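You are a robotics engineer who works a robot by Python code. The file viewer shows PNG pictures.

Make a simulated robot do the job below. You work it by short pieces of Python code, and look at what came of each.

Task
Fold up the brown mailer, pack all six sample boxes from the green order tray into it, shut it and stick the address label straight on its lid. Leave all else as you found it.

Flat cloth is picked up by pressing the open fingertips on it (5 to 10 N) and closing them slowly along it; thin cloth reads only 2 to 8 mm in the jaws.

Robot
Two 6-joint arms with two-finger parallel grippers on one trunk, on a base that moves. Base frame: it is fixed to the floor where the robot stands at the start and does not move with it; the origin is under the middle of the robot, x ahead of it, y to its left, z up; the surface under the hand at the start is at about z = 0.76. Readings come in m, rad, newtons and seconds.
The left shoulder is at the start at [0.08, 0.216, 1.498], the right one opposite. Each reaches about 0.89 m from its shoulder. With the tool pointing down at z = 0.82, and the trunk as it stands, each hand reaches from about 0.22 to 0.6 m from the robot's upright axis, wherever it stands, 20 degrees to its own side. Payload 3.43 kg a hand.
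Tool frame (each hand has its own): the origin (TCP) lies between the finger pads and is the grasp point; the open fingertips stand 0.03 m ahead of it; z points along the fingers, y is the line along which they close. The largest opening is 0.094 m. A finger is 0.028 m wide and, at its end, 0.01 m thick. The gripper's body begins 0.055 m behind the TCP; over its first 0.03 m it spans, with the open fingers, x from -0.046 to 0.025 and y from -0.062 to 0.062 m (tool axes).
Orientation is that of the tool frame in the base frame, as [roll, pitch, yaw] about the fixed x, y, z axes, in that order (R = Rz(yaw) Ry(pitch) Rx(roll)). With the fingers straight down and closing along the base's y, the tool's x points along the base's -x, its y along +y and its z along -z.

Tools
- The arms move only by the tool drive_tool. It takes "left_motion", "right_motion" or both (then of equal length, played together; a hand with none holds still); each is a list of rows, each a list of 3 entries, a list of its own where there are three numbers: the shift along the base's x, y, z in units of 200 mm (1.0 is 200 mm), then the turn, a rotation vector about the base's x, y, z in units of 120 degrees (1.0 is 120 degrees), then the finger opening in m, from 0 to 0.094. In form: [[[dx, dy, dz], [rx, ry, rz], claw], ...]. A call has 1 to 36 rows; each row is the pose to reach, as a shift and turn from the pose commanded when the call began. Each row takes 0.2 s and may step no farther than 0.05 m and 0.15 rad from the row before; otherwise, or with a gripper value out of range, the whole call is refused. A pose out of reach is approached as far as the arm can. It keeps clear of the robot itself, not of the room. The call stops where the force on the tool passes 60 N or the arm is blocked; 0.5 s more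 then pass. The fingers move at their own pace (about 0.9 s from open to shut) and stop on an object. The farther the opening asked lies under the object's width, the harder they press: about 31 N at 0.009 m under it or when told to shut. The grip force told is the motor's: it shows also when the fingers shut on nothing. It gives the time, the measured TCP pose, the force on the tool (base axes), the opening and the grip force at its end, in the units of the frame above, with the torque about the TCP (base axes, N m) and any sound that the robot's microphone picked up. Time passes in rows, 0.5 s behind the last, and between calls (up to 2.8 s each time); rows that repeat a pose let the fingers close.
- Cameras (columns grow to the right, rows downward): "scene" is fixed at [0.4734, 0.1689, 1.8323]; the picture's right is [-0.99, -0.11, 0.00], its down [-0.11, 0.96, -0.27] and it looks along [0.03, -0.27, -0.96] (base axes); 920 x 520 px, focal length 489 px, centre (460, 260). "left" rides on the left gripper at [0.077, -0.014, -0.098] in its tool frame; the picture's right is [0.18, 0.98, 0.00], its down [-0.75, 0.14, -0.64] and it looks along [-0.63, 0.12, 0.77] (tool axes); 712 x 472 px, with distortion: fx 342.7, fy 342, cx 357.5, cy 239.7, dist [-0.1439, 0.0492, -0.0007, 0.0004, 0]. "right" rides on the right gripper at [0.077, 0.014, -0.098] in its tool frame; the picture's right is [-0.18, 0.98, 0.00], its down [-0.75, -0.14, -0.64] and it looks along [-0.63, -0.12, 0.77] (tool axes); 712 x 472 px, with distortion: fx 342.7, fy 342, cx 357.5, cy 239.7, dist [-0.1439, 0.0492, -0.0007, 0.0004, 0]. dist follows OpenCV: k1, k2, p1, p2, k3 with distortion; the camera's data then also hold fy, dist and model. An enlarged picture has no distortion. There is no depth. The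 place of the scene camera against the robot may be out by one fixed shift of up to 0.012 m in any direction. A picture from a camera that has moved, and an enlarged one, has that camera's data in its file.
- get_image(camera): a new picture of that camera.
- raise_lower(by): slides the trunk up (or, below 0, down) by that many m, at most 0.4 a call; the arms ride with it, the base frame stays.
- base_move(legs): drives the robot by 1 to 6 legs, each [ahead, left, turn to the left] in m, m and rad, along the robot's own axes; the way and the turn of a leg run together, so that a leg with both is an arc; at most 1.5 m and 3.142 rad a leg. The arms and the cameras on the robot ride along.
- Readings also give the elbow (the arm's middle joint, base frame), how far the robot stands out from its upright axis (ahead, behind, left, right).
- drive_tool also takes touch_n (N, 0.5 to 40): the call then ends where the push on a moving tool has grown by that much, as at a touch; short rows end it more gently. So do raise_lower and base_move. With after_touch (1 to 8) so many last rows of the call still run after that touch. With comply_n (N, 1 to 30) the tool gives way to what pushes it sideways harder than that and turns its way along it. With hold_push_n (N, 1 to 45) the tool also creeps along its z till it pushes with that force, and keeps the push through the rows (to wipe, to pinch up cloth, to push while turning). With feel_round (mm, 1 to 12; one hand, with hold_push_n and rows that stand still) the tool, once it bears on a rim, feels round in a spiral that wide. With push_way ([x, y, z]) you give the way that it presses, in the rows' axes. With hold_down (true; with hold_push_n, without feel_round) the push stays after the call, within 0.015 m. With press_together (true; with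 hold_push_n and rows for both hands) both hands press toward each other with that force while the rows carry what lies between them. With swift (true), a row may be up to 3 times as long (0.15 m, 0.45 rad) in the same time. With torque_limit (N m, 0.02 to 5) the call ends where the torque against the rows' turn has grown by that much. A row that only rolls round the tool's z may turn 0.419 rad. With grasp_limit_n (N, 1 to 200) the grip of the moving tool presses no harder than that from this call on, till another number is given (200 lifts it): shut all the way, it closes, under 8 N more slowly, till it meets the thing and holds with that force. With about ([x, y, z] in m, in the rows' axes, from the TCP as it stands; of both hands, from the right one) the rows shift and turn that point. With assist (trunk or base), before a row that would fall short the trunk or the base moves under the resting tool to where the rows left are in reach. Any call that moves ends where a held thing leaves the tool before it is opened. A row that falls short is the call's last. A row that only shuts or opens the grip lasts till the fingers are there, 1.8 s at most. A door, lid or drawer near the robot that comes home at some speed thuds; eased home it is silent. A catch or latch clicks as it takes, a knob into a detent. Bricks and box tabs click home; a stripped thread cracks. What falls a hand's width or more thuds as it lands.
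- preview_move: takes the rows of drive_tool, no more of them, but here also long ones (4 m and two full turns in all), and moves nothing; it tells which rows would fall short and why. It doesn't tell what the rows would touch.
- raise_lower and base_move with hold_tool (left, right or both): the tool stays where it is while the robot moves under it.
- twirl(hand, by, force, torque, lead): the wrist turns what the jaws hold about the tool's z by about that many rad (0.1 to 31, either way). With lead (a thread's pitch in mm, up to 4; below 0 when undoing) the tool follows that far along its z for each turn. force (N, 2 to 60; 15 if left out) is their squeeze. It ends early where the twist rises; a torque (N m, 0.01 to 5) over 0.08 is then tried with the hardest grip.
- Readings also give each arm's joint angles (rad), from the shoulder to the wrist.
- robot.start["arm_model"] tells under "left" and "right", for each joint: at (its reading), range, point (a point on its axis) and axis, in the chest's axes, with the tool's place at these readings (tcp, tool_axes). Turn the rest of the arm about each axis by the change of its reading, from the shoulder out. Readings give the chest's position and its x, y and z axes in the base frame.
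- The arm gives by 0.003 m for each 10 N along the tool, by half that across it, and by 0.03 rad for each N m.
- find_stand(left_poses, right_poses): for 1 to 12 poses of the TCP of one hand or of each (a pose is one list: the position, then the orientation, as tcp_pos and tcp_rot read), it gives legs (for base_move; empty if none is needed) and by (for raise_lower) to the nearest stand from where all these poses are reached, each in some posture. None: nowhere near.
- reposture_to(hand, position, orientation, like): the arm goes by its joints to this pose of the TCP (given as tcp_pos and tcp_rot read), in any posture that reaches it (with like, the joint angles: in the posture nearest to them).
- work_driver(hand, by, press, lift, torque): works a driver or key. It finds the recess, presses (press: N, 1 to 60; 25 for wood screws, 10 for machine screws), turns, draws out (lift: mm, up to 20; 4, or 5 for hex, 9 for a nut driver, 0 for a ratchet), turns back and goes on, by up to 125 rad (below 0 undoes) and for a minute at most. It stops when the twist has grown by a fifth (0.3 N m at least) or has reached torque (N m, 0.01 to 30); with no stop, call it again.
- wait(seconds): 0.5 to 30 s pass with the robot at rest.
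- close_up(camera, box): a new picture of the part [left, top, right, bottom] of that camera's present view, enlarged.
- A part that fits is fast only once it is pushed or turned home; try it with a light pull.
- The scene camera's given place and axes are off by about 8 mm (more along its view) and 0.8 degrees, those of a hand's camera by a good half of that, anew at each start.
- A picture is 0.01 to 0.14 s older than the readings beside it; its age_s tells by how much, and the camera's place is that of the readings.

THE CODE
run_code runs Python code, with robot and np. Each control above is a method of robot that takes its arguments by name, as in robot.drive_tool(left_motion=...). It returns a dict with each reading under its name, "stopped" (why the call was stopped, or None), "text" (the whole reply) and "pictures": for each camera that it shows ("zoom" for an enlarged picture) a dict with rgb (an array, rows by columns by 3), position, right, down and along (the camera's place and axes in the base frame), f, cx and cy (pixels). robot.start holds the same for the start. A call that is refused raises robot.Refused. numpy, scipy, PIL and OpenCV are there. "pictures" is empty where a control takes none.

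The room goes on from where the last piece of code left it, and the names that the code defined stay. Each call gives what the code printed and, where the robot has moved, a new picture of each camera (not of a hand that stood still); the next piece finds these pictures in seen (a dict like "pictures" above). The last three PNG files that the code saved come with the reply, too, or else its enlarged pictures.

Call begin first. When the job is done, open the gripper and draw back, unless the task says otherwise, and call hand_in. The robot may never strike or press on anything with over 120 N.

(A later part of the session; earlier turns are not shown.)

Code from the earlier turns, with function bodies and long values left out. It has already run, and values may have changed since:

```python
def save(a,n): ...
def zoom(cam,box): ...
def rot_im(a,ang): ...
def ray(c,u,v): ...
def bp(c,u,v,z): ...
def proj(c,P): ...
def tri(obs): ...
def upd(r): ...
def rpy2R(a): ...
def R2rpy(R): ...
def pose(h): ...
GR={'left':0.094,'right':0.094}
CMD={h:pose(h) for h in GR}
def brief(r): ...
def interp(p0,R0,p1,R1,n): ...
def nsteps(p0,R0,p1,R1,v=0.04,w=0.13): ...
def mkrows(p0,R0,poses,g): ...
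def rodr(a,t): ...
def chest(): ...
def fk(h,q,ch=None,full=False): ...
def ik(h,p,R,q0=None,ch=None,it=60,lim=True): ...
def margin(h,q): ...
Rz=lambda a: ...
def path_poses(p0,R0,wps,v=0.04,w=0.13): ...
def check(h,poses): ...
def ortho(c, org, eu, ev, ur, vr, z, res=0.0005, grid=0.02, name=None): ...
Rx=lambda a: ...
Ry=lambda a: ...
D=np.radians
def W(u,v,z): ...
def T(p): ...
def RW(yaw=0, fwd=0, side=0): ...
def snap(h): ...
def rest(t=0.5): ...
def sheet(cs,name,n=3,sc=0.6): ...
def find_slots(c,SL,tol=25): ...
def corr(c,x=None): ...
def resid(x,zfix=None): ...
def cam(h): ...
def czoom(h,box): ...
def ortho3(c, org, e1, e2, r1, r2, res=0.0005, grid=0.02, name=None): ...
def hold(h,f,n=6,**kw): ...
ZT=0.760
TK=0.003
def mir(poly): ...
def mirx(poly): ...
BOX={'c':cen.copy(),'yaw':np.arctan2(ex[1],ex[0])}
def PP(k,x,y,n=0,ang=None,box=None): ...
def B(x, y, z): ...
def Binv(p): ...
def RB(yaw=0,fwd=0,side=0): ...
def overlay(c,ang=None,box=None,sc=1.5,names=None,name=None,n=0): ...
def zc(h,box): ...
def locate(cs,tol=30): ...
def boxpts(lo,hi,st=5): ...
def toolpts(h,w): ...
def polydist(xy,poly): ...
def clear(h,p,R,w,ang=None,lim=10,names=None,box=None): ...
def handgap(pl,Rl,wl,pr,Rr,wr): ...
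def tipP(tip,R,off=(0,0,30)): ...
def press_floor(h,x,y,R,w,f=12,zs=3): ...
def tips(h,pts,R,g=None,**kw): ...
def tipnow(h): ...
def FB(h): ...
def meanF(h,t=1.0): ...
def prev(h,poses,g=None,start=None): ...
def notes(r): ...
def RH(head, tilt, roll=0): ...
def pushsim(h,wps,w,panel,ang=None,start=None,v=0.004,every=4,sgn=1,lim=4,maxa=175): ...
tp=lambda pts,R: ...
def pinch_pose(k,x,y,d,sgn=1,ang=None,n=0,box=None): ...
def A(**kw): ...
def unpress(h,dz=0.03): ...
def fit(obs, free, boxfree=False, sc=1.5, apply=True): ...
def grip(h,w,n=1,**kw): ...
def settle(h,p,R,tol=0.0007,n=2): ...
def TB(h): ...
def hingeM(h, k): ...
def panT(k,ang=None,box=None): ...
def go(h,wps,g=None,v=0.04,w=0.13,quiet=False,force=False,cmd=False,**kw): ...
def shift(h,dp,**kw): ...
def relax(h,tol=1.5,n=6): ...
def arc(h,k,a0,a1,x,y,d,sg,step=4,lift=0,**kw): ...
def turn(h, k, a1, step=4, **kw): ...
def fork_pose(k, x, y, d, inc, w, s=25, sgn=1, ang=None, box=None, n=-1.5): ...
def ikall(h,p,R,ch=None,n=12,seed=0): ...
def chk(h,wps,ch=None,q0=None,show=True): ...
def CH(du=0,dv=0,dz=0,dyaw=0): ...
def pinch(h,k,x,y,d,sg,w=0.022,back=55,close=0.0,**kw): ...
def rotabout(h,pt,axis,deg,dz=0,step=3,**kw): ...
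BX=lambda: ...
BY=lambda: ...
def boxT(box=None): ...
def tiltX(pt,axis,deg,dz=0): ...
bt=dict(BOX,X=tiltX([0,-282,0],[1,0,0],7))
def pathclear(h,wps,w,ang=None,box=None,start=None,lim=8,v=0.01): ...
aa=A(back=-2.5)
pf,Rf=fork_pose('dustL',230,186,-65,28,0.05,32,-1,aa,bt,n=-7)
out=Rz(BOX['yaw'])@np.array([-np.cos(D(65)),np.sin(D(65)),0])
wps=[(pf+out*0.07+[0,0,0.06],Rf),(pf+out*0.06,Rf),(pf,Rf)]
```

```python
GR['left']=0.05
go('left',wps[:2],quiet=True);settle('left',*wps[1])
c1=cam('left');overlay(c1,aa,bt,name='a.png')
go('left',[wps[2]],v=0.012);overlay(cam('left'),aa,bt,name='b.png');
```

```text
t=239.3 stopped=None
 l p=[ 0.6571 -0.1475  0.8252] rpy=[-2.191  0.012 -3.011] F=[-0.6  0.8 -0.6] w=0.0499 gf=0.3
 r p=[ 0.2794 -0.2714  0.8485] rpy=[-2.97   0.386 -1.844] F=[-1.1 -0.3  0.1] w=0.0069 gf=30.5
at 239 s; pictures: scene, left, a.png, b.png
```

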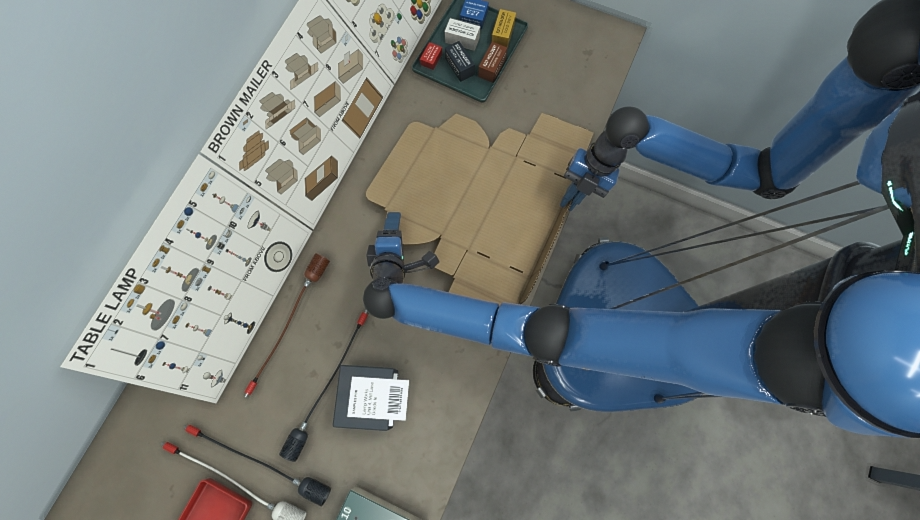

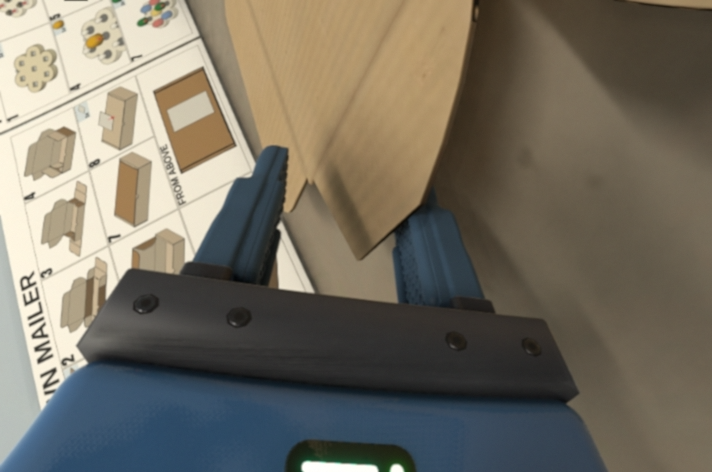

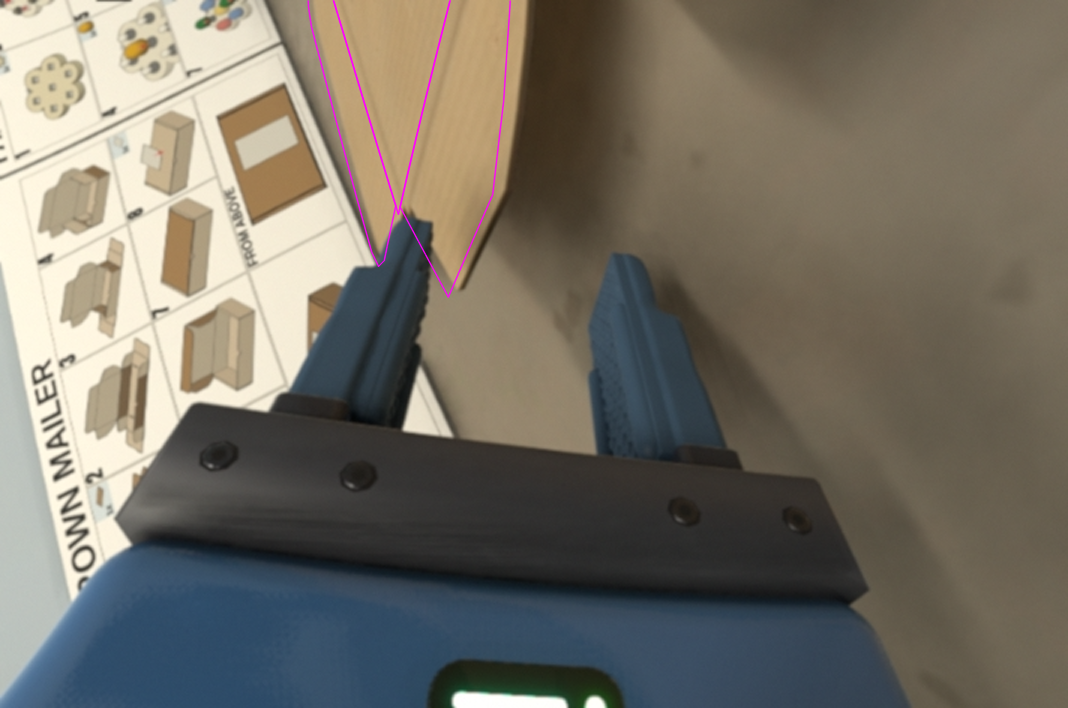

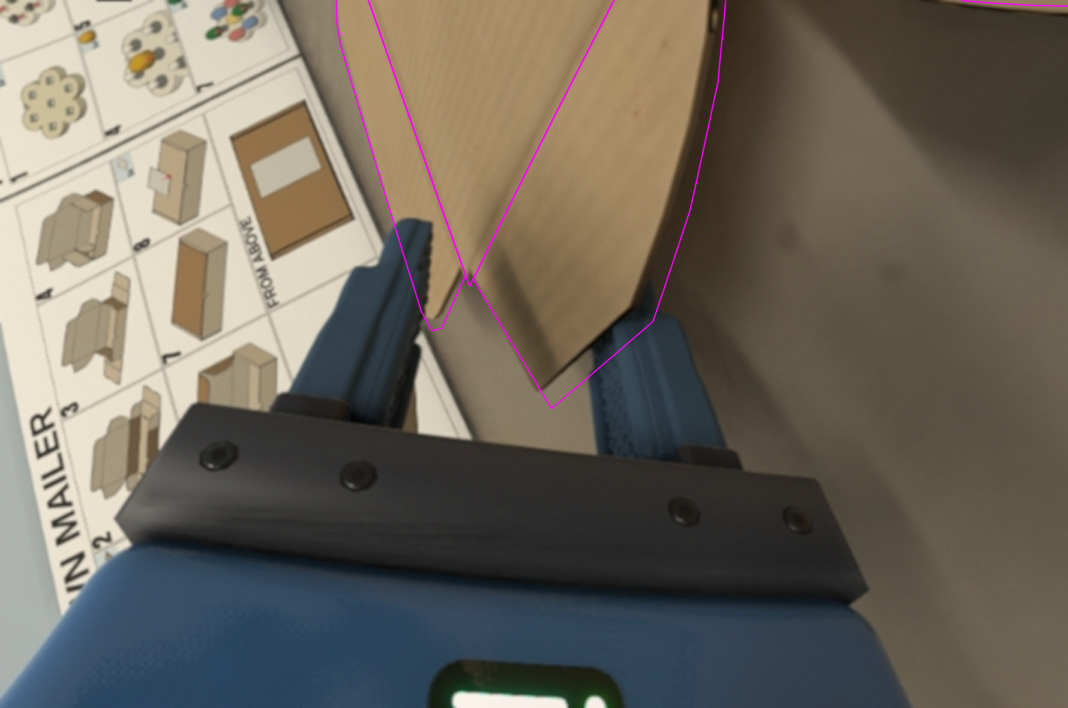

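```python
shift('left',[0,0,-0.008],v=0.004)
rotabout('right',B(0,-282,0),BX(),-7,step=1.0)
print(FB('left'))
turn_=rotabout('right',B(-75,0,3),BY(),6)
grip('right',0.022);rest(0.6)
z=zc('scene',[380,110,620,380]);locate([z]);overlay(z,A(back=13),name='a.png');overlay(cam('left'),A(back=13),name='b.png');
```

```text
F [ 0.2 -0.8 -0.3] T [ 0.07 -0.04 -0.26]
[-0.4244  0.9038 -0.58  ]
F [-0.5 -1.1 -0. ] T [ 0.06 -0.02 -0.27]
['LF', 'LB', 'RB'] res [ 1.   0.1 -0.7  1.4 -0.4 -1.6] T [ 0.4347 -0.1109  0.76  ] yaw 0.09
at 245 s; pictures: scene, right, left, a.png, b.png
```

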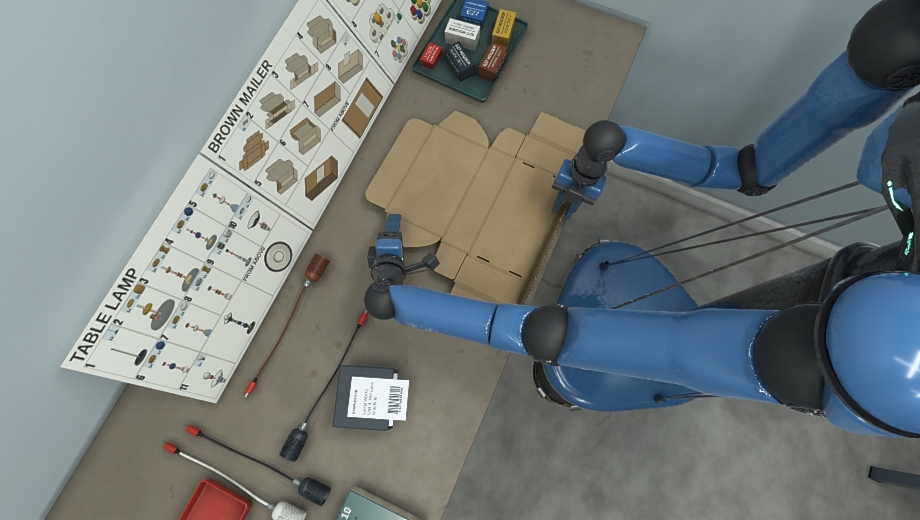

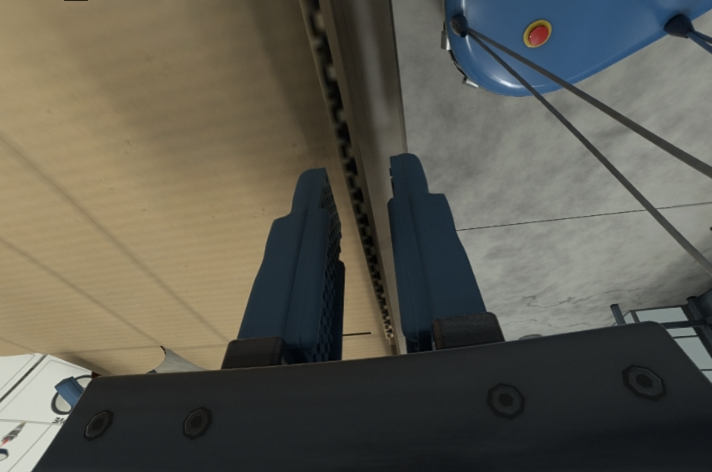

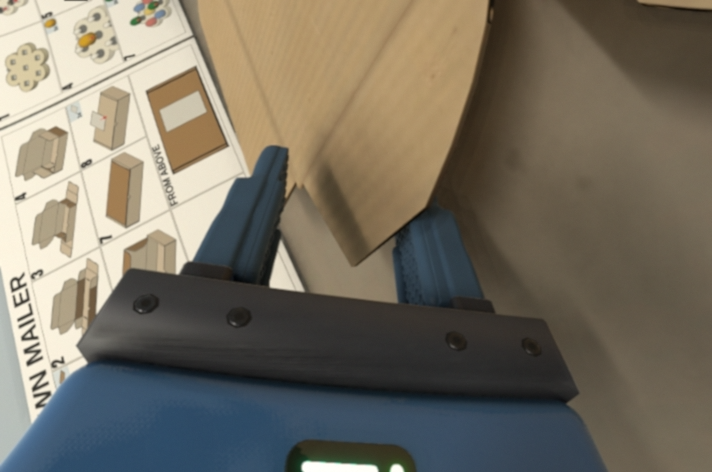

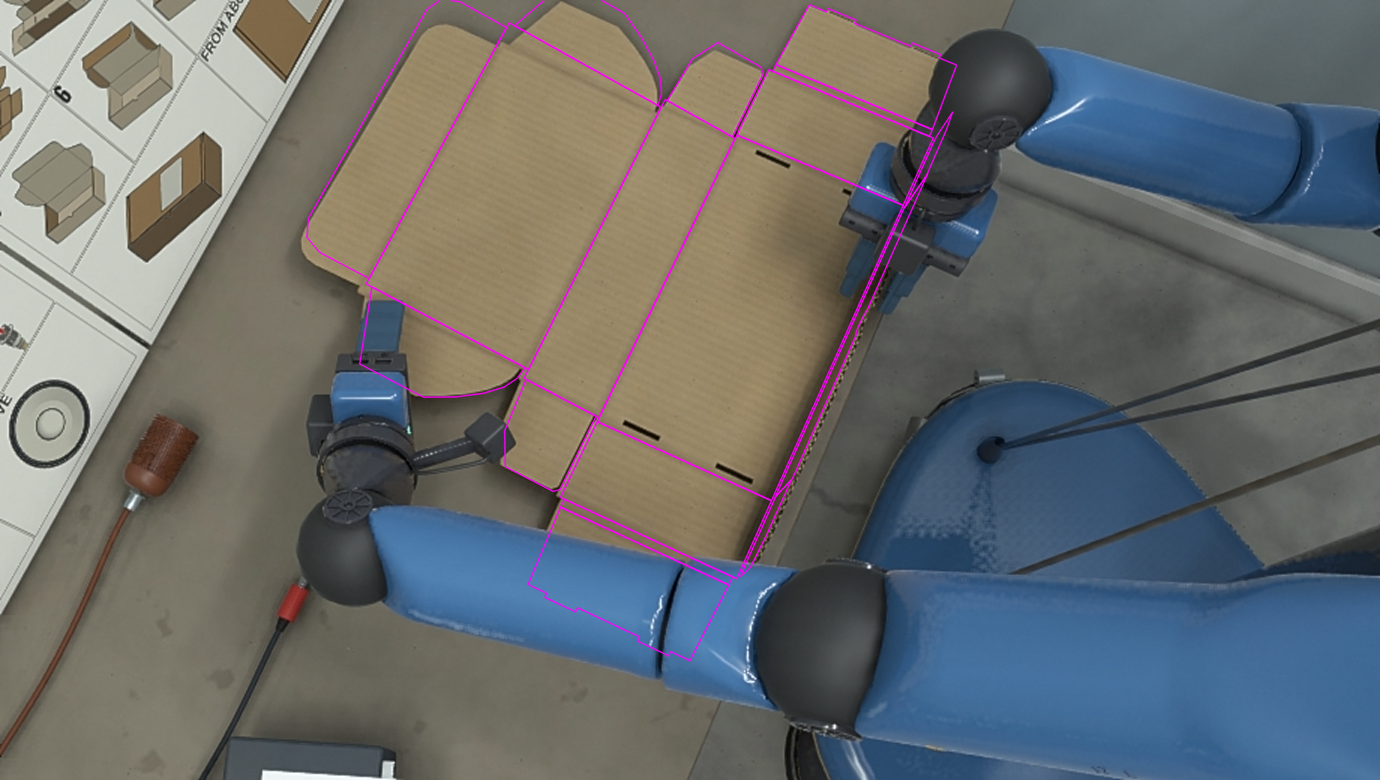

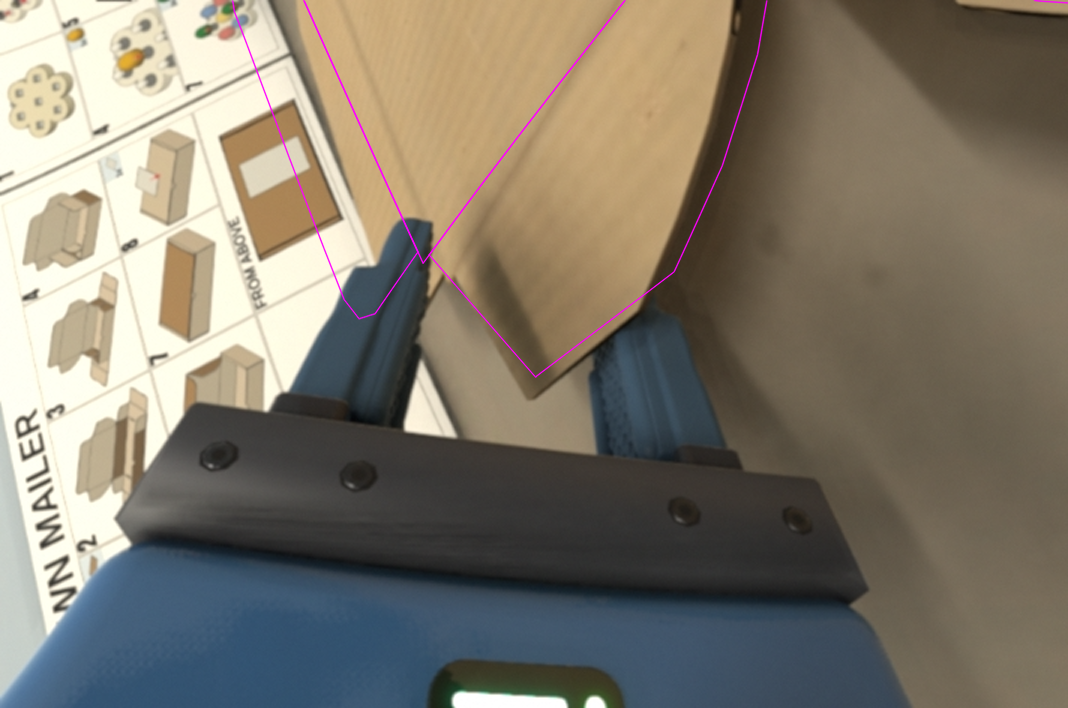

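```python
p,R=pose('right');go('right',[(p-R[:,2]*0.058,R)],v=0.015,quiet=True)
Rh=RB(0,28)
wps=[(tipP(B(-30,-40,100),RB(45,20)),RB(45,20)),(tipP(B(20,0,85),Rh),Rh),(tipP(B(30,10,30),Rh),Rh)]
print(pathclear('right',wps,0.08,A(back=10),lim=15),prev('right',wps,0.08))
pe=(tipP(B(30,10,10),Rh),Rh)
print(clear('right',*pe,0.08,A(back=100,lid=15),lim=25),handgap(*pose('left'),0.05,*pe,0.08))
for a,dd,inc in ((35,-80,28),(60,-95,20),(80,-110,15),(100,-120,12)):
    f=fork_pose('dustL',230,186,dd,inc,0.05,35,-1,A(back=a,lid=12))
    print(a,handgap(*f,0.05,*pe,0.08),clear('left',*f,0.05,A(back=a,lid=12)))
```

```text
{'f+/front': 13.5} every row is in reach
{'f+/table': 3.4, 'f+/floor': 0.4, 'f-/table': 3.4, 'f-/floor': 0.4, 'body/lid': 13.8, 'cam/front': 18.0, 'wrist/lid': 15.6, 'wrist/tuck': 20.1} 169.8875351965122
35 156.57070107338726 {'f+/dustL': -1.3}
60 112.2731807426657 {'f+/dustL': 0.4}
80 84.9811044054695 {'f+/dustL': -0.7}
100 73.63054098178684 {'f+/dustL': -1.4}
at 246 s; pictures: scene, right
```

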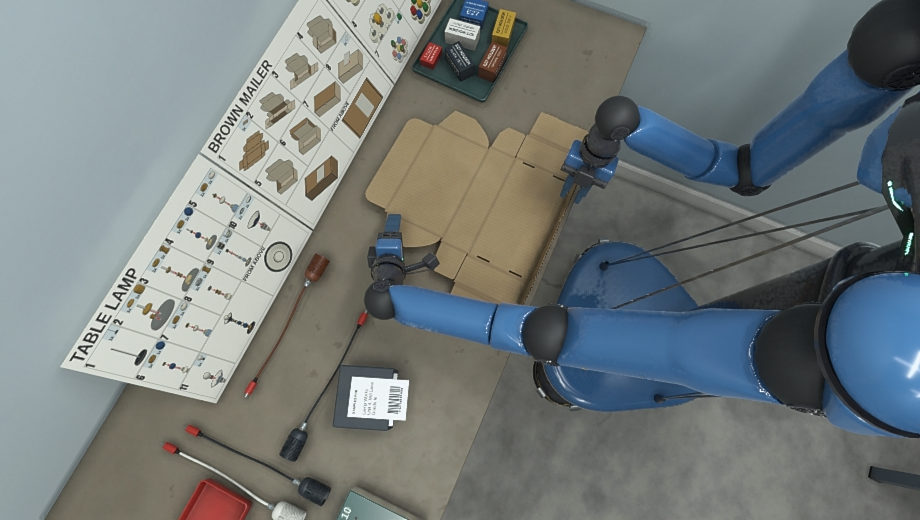

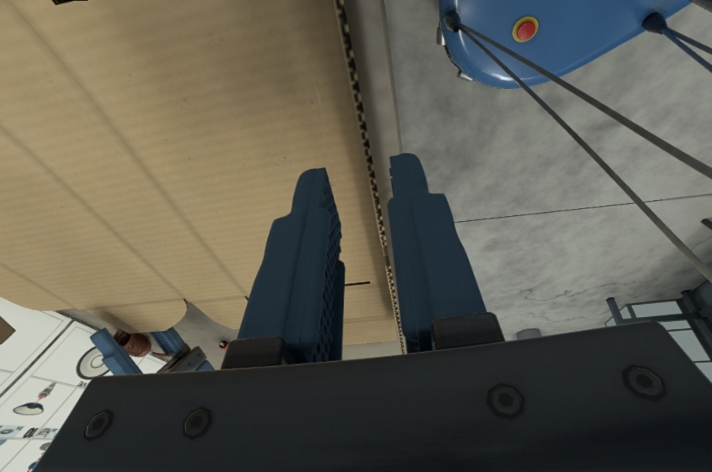

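```python
wps[0]=(wps[0][0]+[0,0,0.005],wps[0][1])
go('right',wps,g=0.08,quiet=True)
go('right',[(tipP(B(32,10,15),Rh),Rh)],v=0.004,quiet=True)
go('right',[(tipP(B(32,10,4),Rh),Rh)],v=0.0015,touch_n=5,quiet=True)
r=hold('right',22,n=10,hold_down=True,push_way=[0,0,-1]);brief(r);print(tipnow('right'))
z=zc('scene',[380,110,620,380]);locate([z]);overlay(z,A(back=11,lid=2),name='a.png');cl=cam('left');overlay(cl,A(back=11,lid=2),name='b.png');
```

```text
>> ["stopped in row 8 (right hand): the force on the tool changed by as much as was asked; the commanded pose now lies on the row's line, as far along as the tool got"]
t=255.4 stopped=None
 l p=[ 0.6565 -0.1467  0.8171] rpy=[-2.189  0.013 -3.011] F=[ 0.   1.1 -1.9] w=0.0501 gf=0.0
 r p=[ 0.3977 -0.2393  0.7952] rpy=[3.141 0.502 2.821] F=[-3.8 -4.2 21.3] w=0.0801 gf=0.4
[32.8558 10.1373  8.9013]
['LF', 'LB', 'RF', 'RB'] res [ 0.2 -0.7 -0.5 -0.4 -0.5  0.7  0.9  0.4] T [ 0.4355 -0.1085  0.76  ] yaw -1.46
at 255 s; pictures: scene, right, a.png, b.png
```

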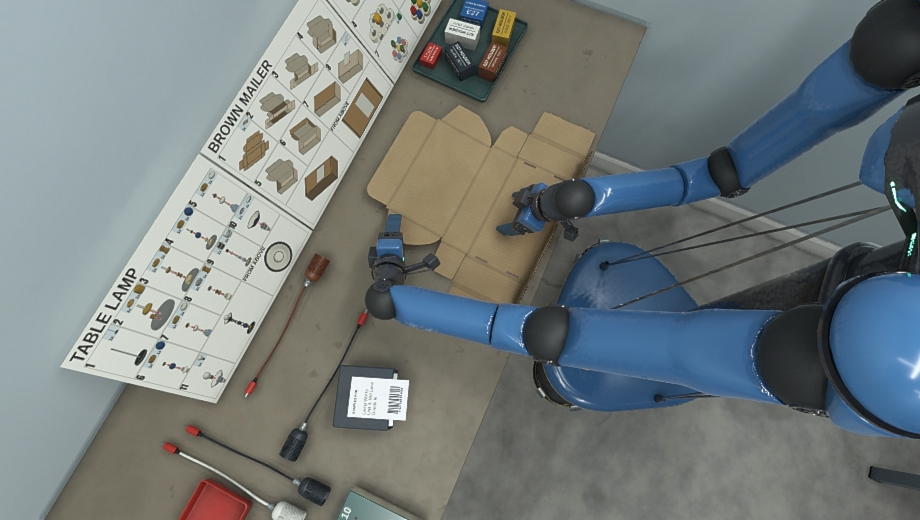

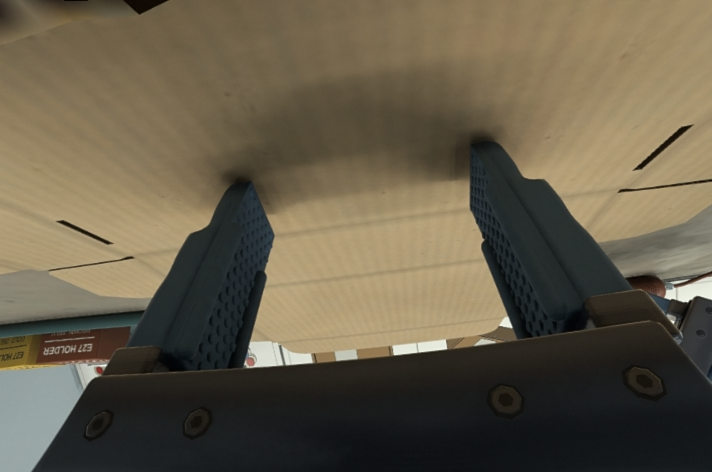

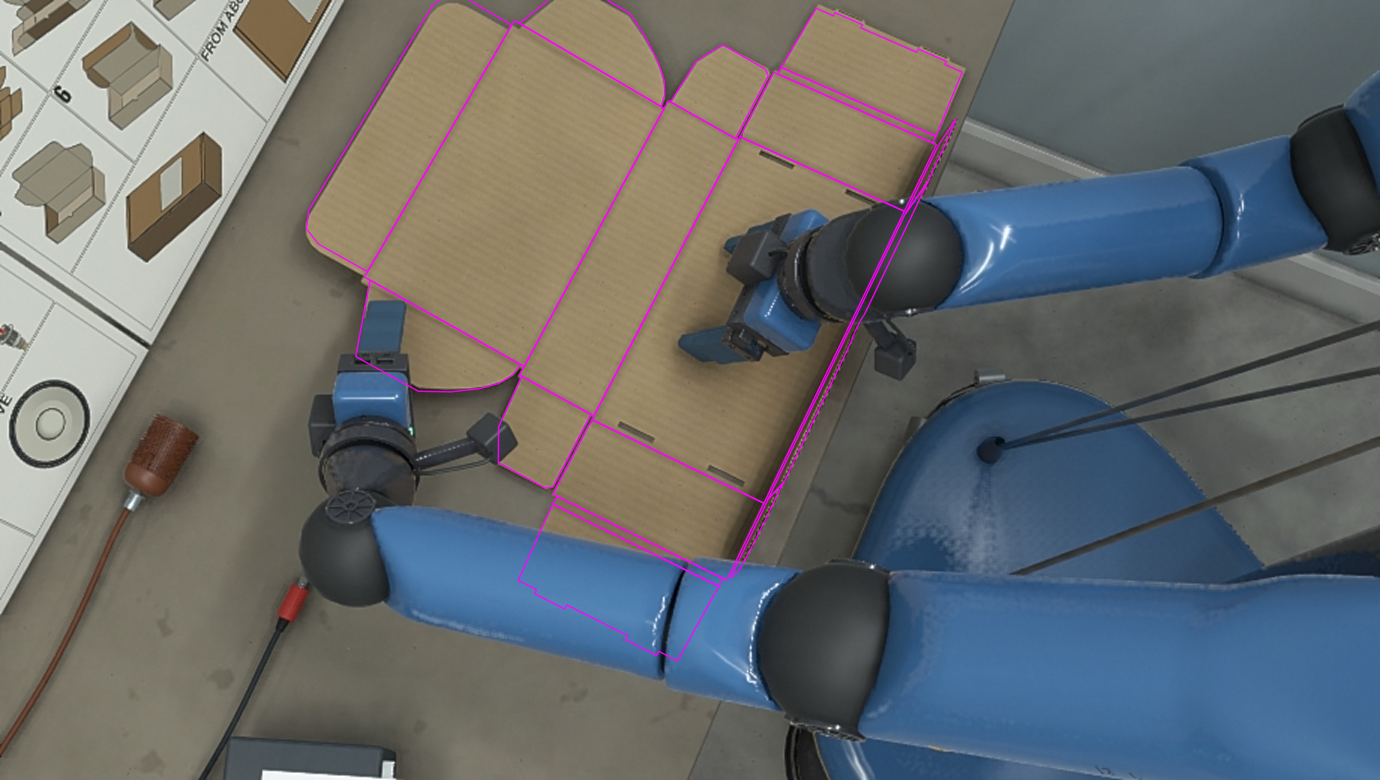

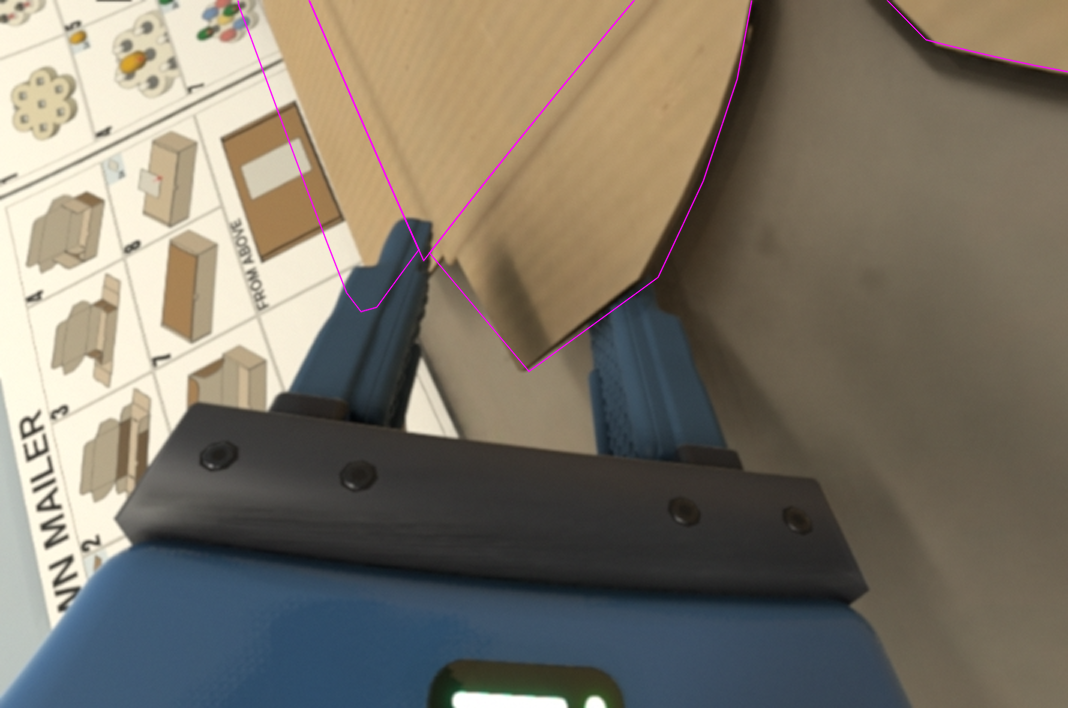

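```python
CMD['left']=pose('left')
def fk_(a,dd,inc,s,lid=8,du=10): return fork_pose('dustL',230,186,dd,inc,0.05,s,-1,A(back=a,lid=lid,dustL=du))
wps=[fk_(14,-68,16,26,4),fk_(20,-72,12,38,6),fk_(28,-78,8,48),fk_(36,-82,6,55)]
print([Binv(p).round() for p,_ in wps],Binv(pose('left')[0]).round())
go('left',wps,v=0.007,w=0.06,cmd=True,quiet=True);rest(0.6);print(FB('left'),FB('right'))
aa=A(back=36,lid=8,dustL=10)
z=zc('scene',[380,110,620,380]);locate([z]);overlay(z,aa,name='a.png');cl=cam('left');overlay(cl,aa,name='b.png');
```

```text
[array([215., 178.,  77.]), array([209., 169.,  91.]), array([194., 161., 109.]), array([178., 155., 124.])] [229. 184.  57.]
[ 2.0001  2.1094 -2.01  ] [-1.7407 -4.611  22.73  ]
['LF', 'LB', 'RF', 'RB'] res [-0.2 -0.6 -0.2 -0.6 -0.2  0.7  0.6  0.4] T [ 0.436  -0.1085  0.76  ] yaw -1.8
at 260 s; pictures: scene, left, a.png, b.png
```

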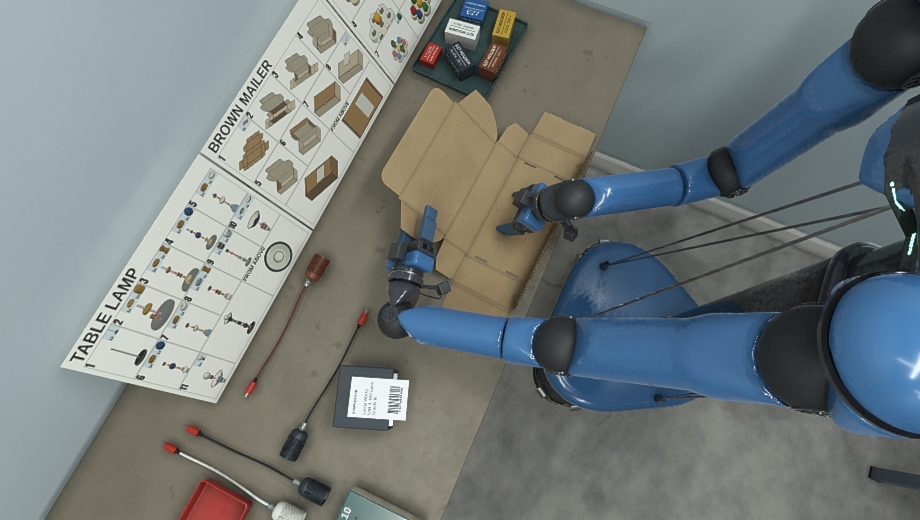

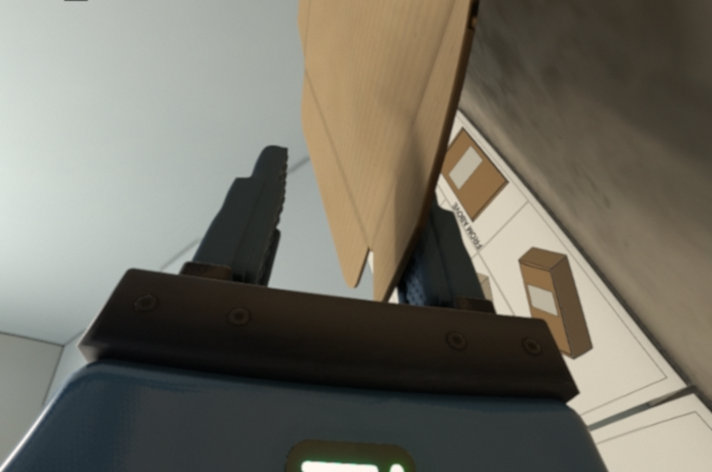

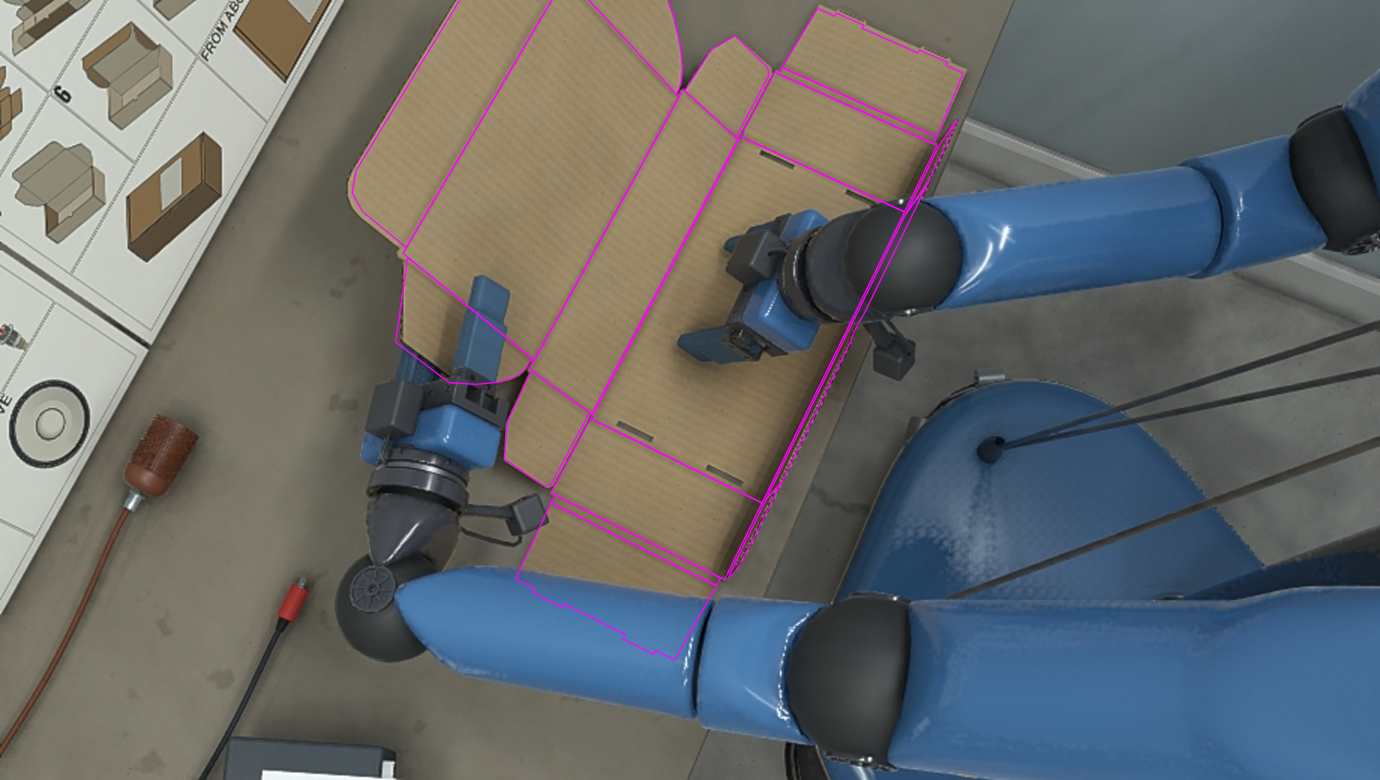

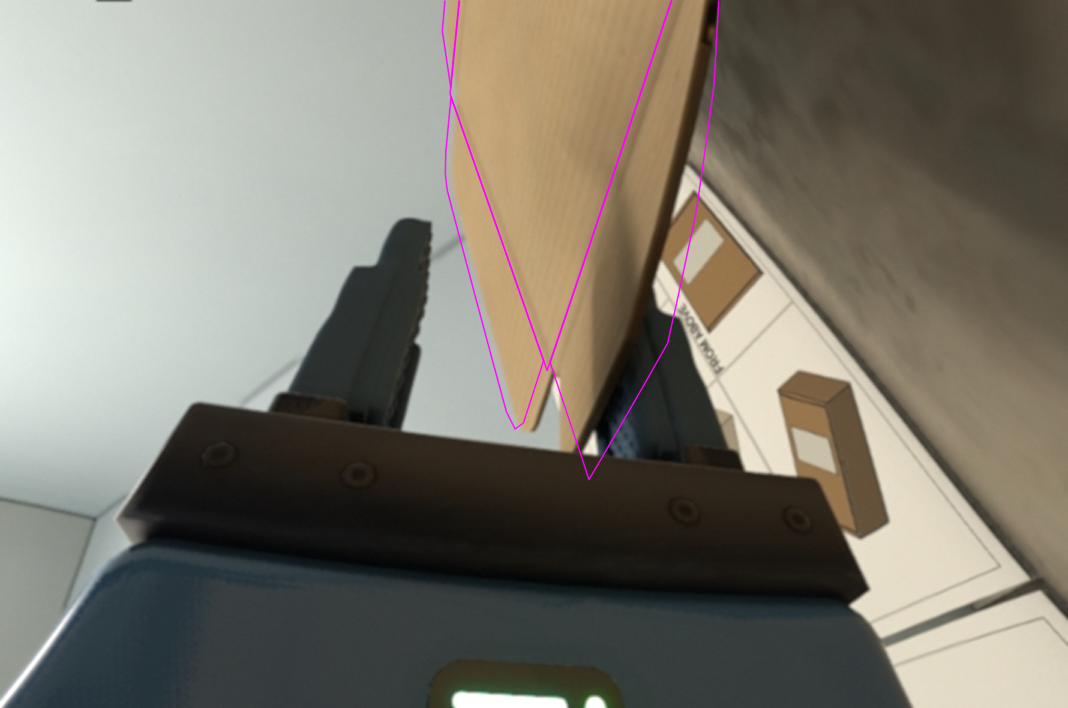

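```python
seq=[(44,-87,7,55),(52,-92,7,55),(60,-97,7,55),(68,-102,7,55),(76,-107,7,55),(84,-111,7,55),(92,-115,7,55),(100,-118,7,55)]
wps=[fk_(*s_,du=12) for s_ in seq]
for s_,w_ in zip(seq,wps): print(s_[0],round(handgap(*w_,0.05,*pose('right'),0.08)),clear('left',*w_,0.05,A(back=s_[0],lid=8,dustL=15),lim=15))
print(prev('left',wps))
go('left',wps[:4],v=0.007,w=0.06,cmd=True,quiet=True);rest(0.6);print(FB('left'),FB('right'))
aa=A(back=68,lid=8,dustL=15)
z=zc('scene',[380,110,620,380]);locate([z]);overlay(z,aa,name='a.png');cl=cam('left');overlay(cl,aa,name='b.png');
```

```text
44 129 {'f+/lid': 8.1, 'f+/dustL': 3.1}
52 113 {'f+/lid': 8.2, 'f+/dustL': 3.2}
60 100 {'f+/lid': 7.7, 'f+/dustL': 2.9}
68 89 {'f+/lid': 7.5, 'f+/dustL': 2.7}
76 76 {'f+/lid': 7.5, 'f+/dustL': 2.7}
84 66 {'f+/lid': 7.7, 'f+/dustL': 2.4}
92 55 {'f+/lid': 8.0, 'f+/dustL': 2.3}
100 52 {'f+/lid': 8.3, 'f+/dustL': 2.2}
every row is in reach
[2.1118 1.4104 0.08  ] [-2.1092 -4.5015 22.34  ]
['LF', 'LB', 'RF', 'RB'] res [-0.4 -0.6 -0.  -0.6 -0.3  0.8  0.7  0.4] T [ 0.436  -0.1084  0.76  ] yaw -1.77
at 265 s; pictures: scene, left, a.png, b.png
```

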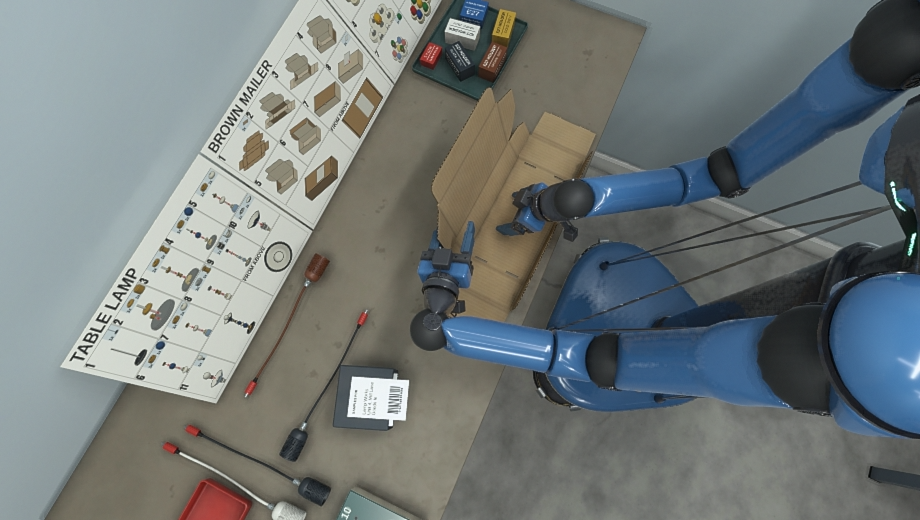

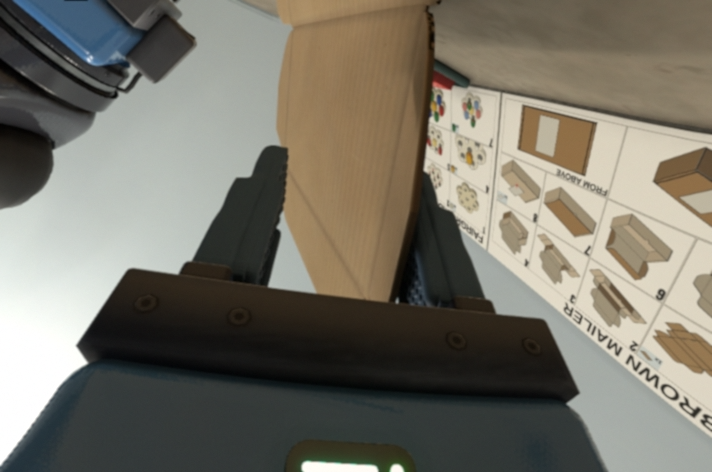

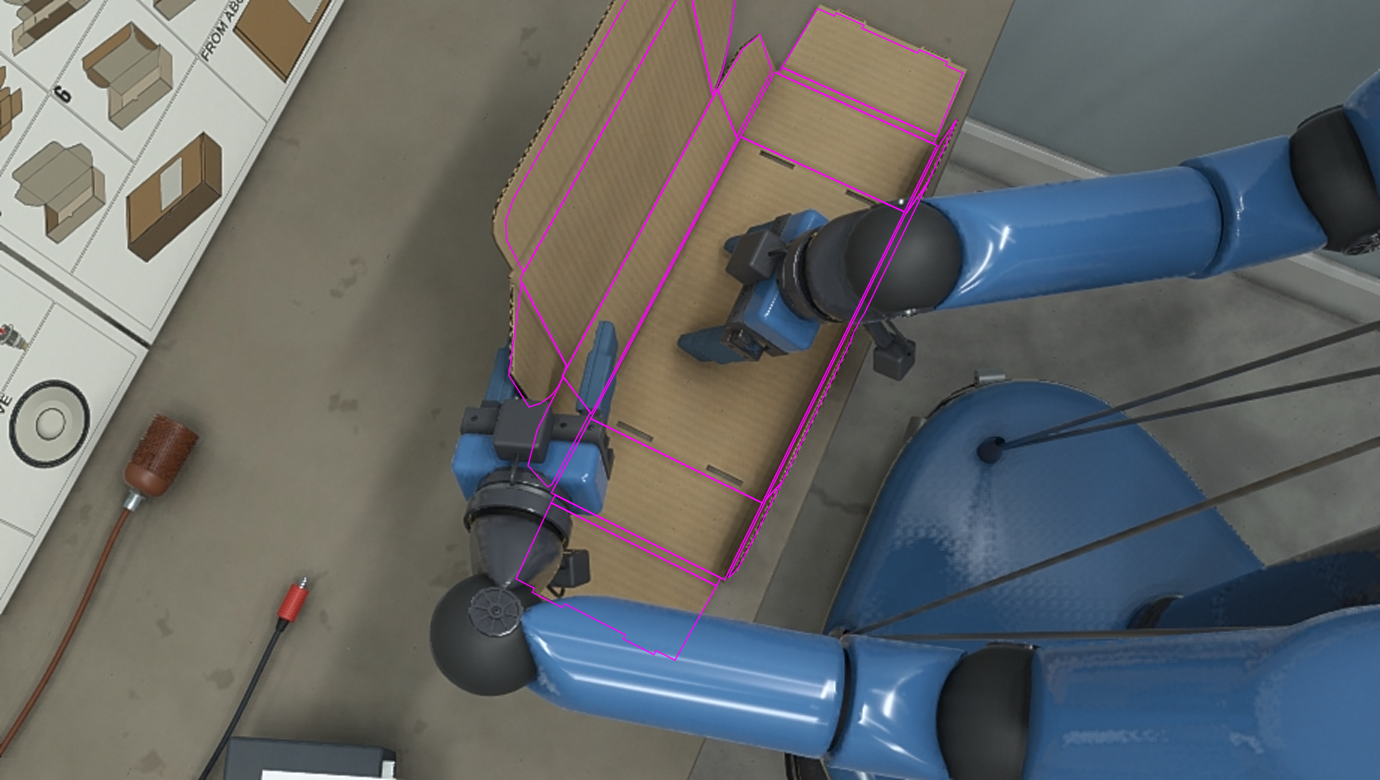

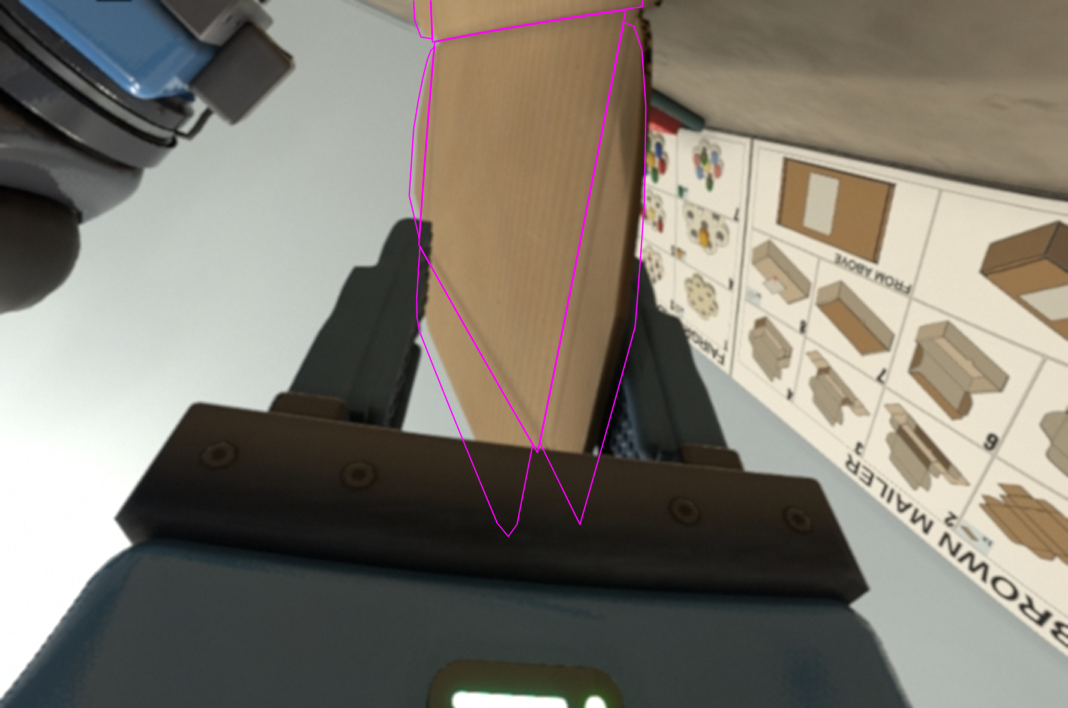

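```python
seq2=[(108,-120,7,55),(116,-122,7,55),(124,-124,7,55)]
w2=[fk_(*s_,lid=6,du=12) for s_ in seq2]
print(prev('left',wps[4:]+w2))
for tip,head,tilt,roll,w in [((10,-20),0,42,0,0.08),((0,-30),20,45,-20,0.08),((0,-30),0,40,180,0.08),((5,-60),30,48,-30,0.07),((-5,-60),45,50,-45,0.07),((-10,-70),60,50,-60,0.06),((-10,-70),60,50,120,0.06)]:
    R=RH(head,tilt,roll);p=tipP(B(tip[0],tip[1],20),R)
    zmin=min((np.vstack(list(toolpts('right',w).values()))@R.T+p)[:,2]);p=p-[0,0,zmin-0.763]
    print(tip,head,tilt,roll,clear('right',p,R,w,A(back=124,lid=7,dustL=15),lim=20),round(handgap(*w2[-1],0.05,p,R,w)),prev('right',[(p,R)])[:60])
```

```text
every row is in reach
(10, -20) 0 42 0 {'f+/table': 3.0, 'f+/floor': 0.0, 'f-/table': 3.0, 'f-/floor': 0.0, 'body/front': 1.6, 'body/lid': 6.6, 'wrist/lid': 6.0, 'wrist/tuck': 5.9} 82 every row is in reach
(0, -30) 20 45 -20 {'f+/front': 14.9, 'f-/table': 3.0, 'f-/floor': -0.0, 'f-/front': 14.8, 'body/front': -4.2, 'body/lid': 5.1, 'body/tuck': 15.2, 'wrist/lid': 11.4, 'wrist/tuck': 9.0} 103 every row is in reach
(0, -30) 0 40 180 {'f+/table': 3.0, 'f+/floor': 0.0, 'f+/front': 12.6, 'f-/table': 3.0, 'f-/floor': 0.0, 'f-/front': 12.6, 'body/front': -20.6, 'cam/lid': -20.1, 'cam/tuck': 1.0, 'wrist/lid': 9.8, 'wrist/tuck': 8.1} 91 every row is in reach
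(5, -60) 30 48 -30 {'f-/table': 3.0, 'f-/floor': 0.0, 'body/front': 0.4, 'body/lid': -2.1, 'body/tuck': 15.5, 'body/dustR': 6.6, 'body/eFR': 1.5, 'wrist/lid': 5.6, 'wrist/tuck': 4.0, 'wrist/dustR': 9.2} 141 every row is in reach
(-5, -60) 45 50 -45 {'f-/table': 3.0, 'f-/floor': 0.0, 'body/front': 3.0, 'body/lid': -6.6, 'body/tuck': 10.4, 'body/dustR': -0.2, 'body/eFR': 1.6, 'wrist/lid': 2.7, 'wrist/tuck': 5.7, 'wrist/dustR': 0.7} 140 every row is in reach
(-10, -70) 60 50 -60 {'f+/lid': 12.2, 'f-/table': 3.0, 'f-/floor': 0.0, 'body/front': 13.8, 'body/lid': -17.4, 'body/tuck': 6.9, 'body/dustR': -19.5, 'body/eFR': 8.8, 'wrist/lid': 11.8, 'wrist/tuck': 16.0, 'wrist/dustR': 1.9} 157 every row is in reach
(-10, -70) 60 50 120 {'f+/table': 3.0, 'f+/floor': 0.0, 'f-/lid': 12.2, 'body/front': -7.0, 'body/lid': -5.5, 'body/tuck': 6.9, 'body/dustR': -6.3, 'body/eFR': -9.9, 'cam/dustR': -14.0, 'wrist/lid': 11.8, 'wrist/tuck': 16.0, 'wrist/dustR': 1.9} 157 right hand would fall short: row 1 (row 1: joint 6 at its en
at 265 s; pictures: scene
```

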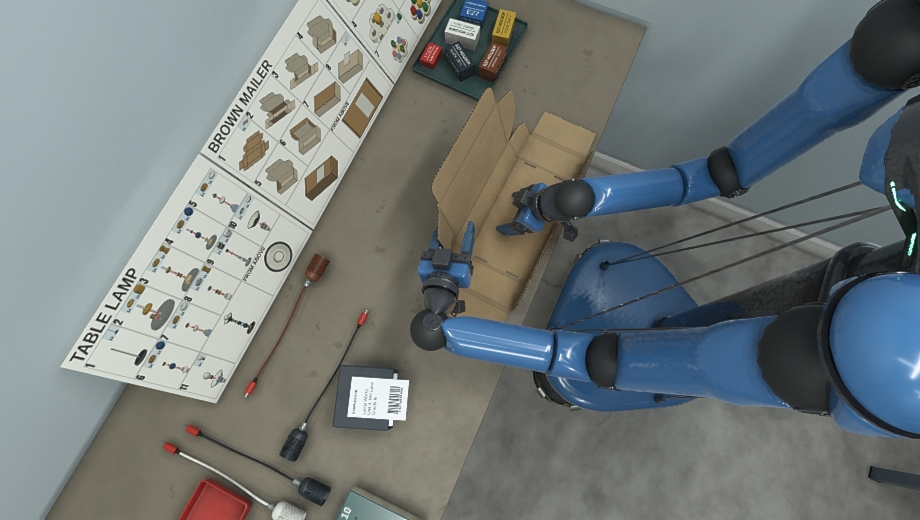

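```python
seq=[(76,-107,7,55),(84,-111,7,55),(92,-115,7,55),(100,-118,7,55)]
wps=[fk_(*s_,lid=7,du=12) for s_ in seq]
go('left',wps,v=0.007,w=0.06,cmd=True,quiet=True);rest(1.0);print(FB('left'),FB('right'))
z=zc('scene',[380,80,620,350]);overlay(z,A(back=100,lid=6,dustL=15),name='a.png')
wb=[fk_(a,-118,7,55,lid=l,du=du) for a,l,du in ((92,5,10),(84,3,8),(76,2,6),(68,0,4),(62,0,2))]
go('left',wb,v=0.008,w=0.06,cmd=True,quiet=True);rest(1.0);print(FB('left'),FB('right'))
z=zc('scene',[380,80,620,350]);locate([z]);aa=A(back=70,lid=0,dustL=5);overlay(z,aa,name='b.png');cl=cam('left');overlay(cl,aa,name='c.png');
```

```text
[1.3125 0.8046 0.7   ] [-1.3924 -4.1387 21.94  ]
[-0.0292  0.0212  0.08  ] [-0.9304 -3.7442 21.87  ]
['LF', 'LB', 'RF', 'RB'] res [-0.2 -0.5 -0.2 -0.6 -0.2  0.6  0.6  0.4] T [ 0.4356 -0.1084  0.76  ] yaw -1.76
at 273 s; pictures: scene, left, a.png, b.png, c.png
```

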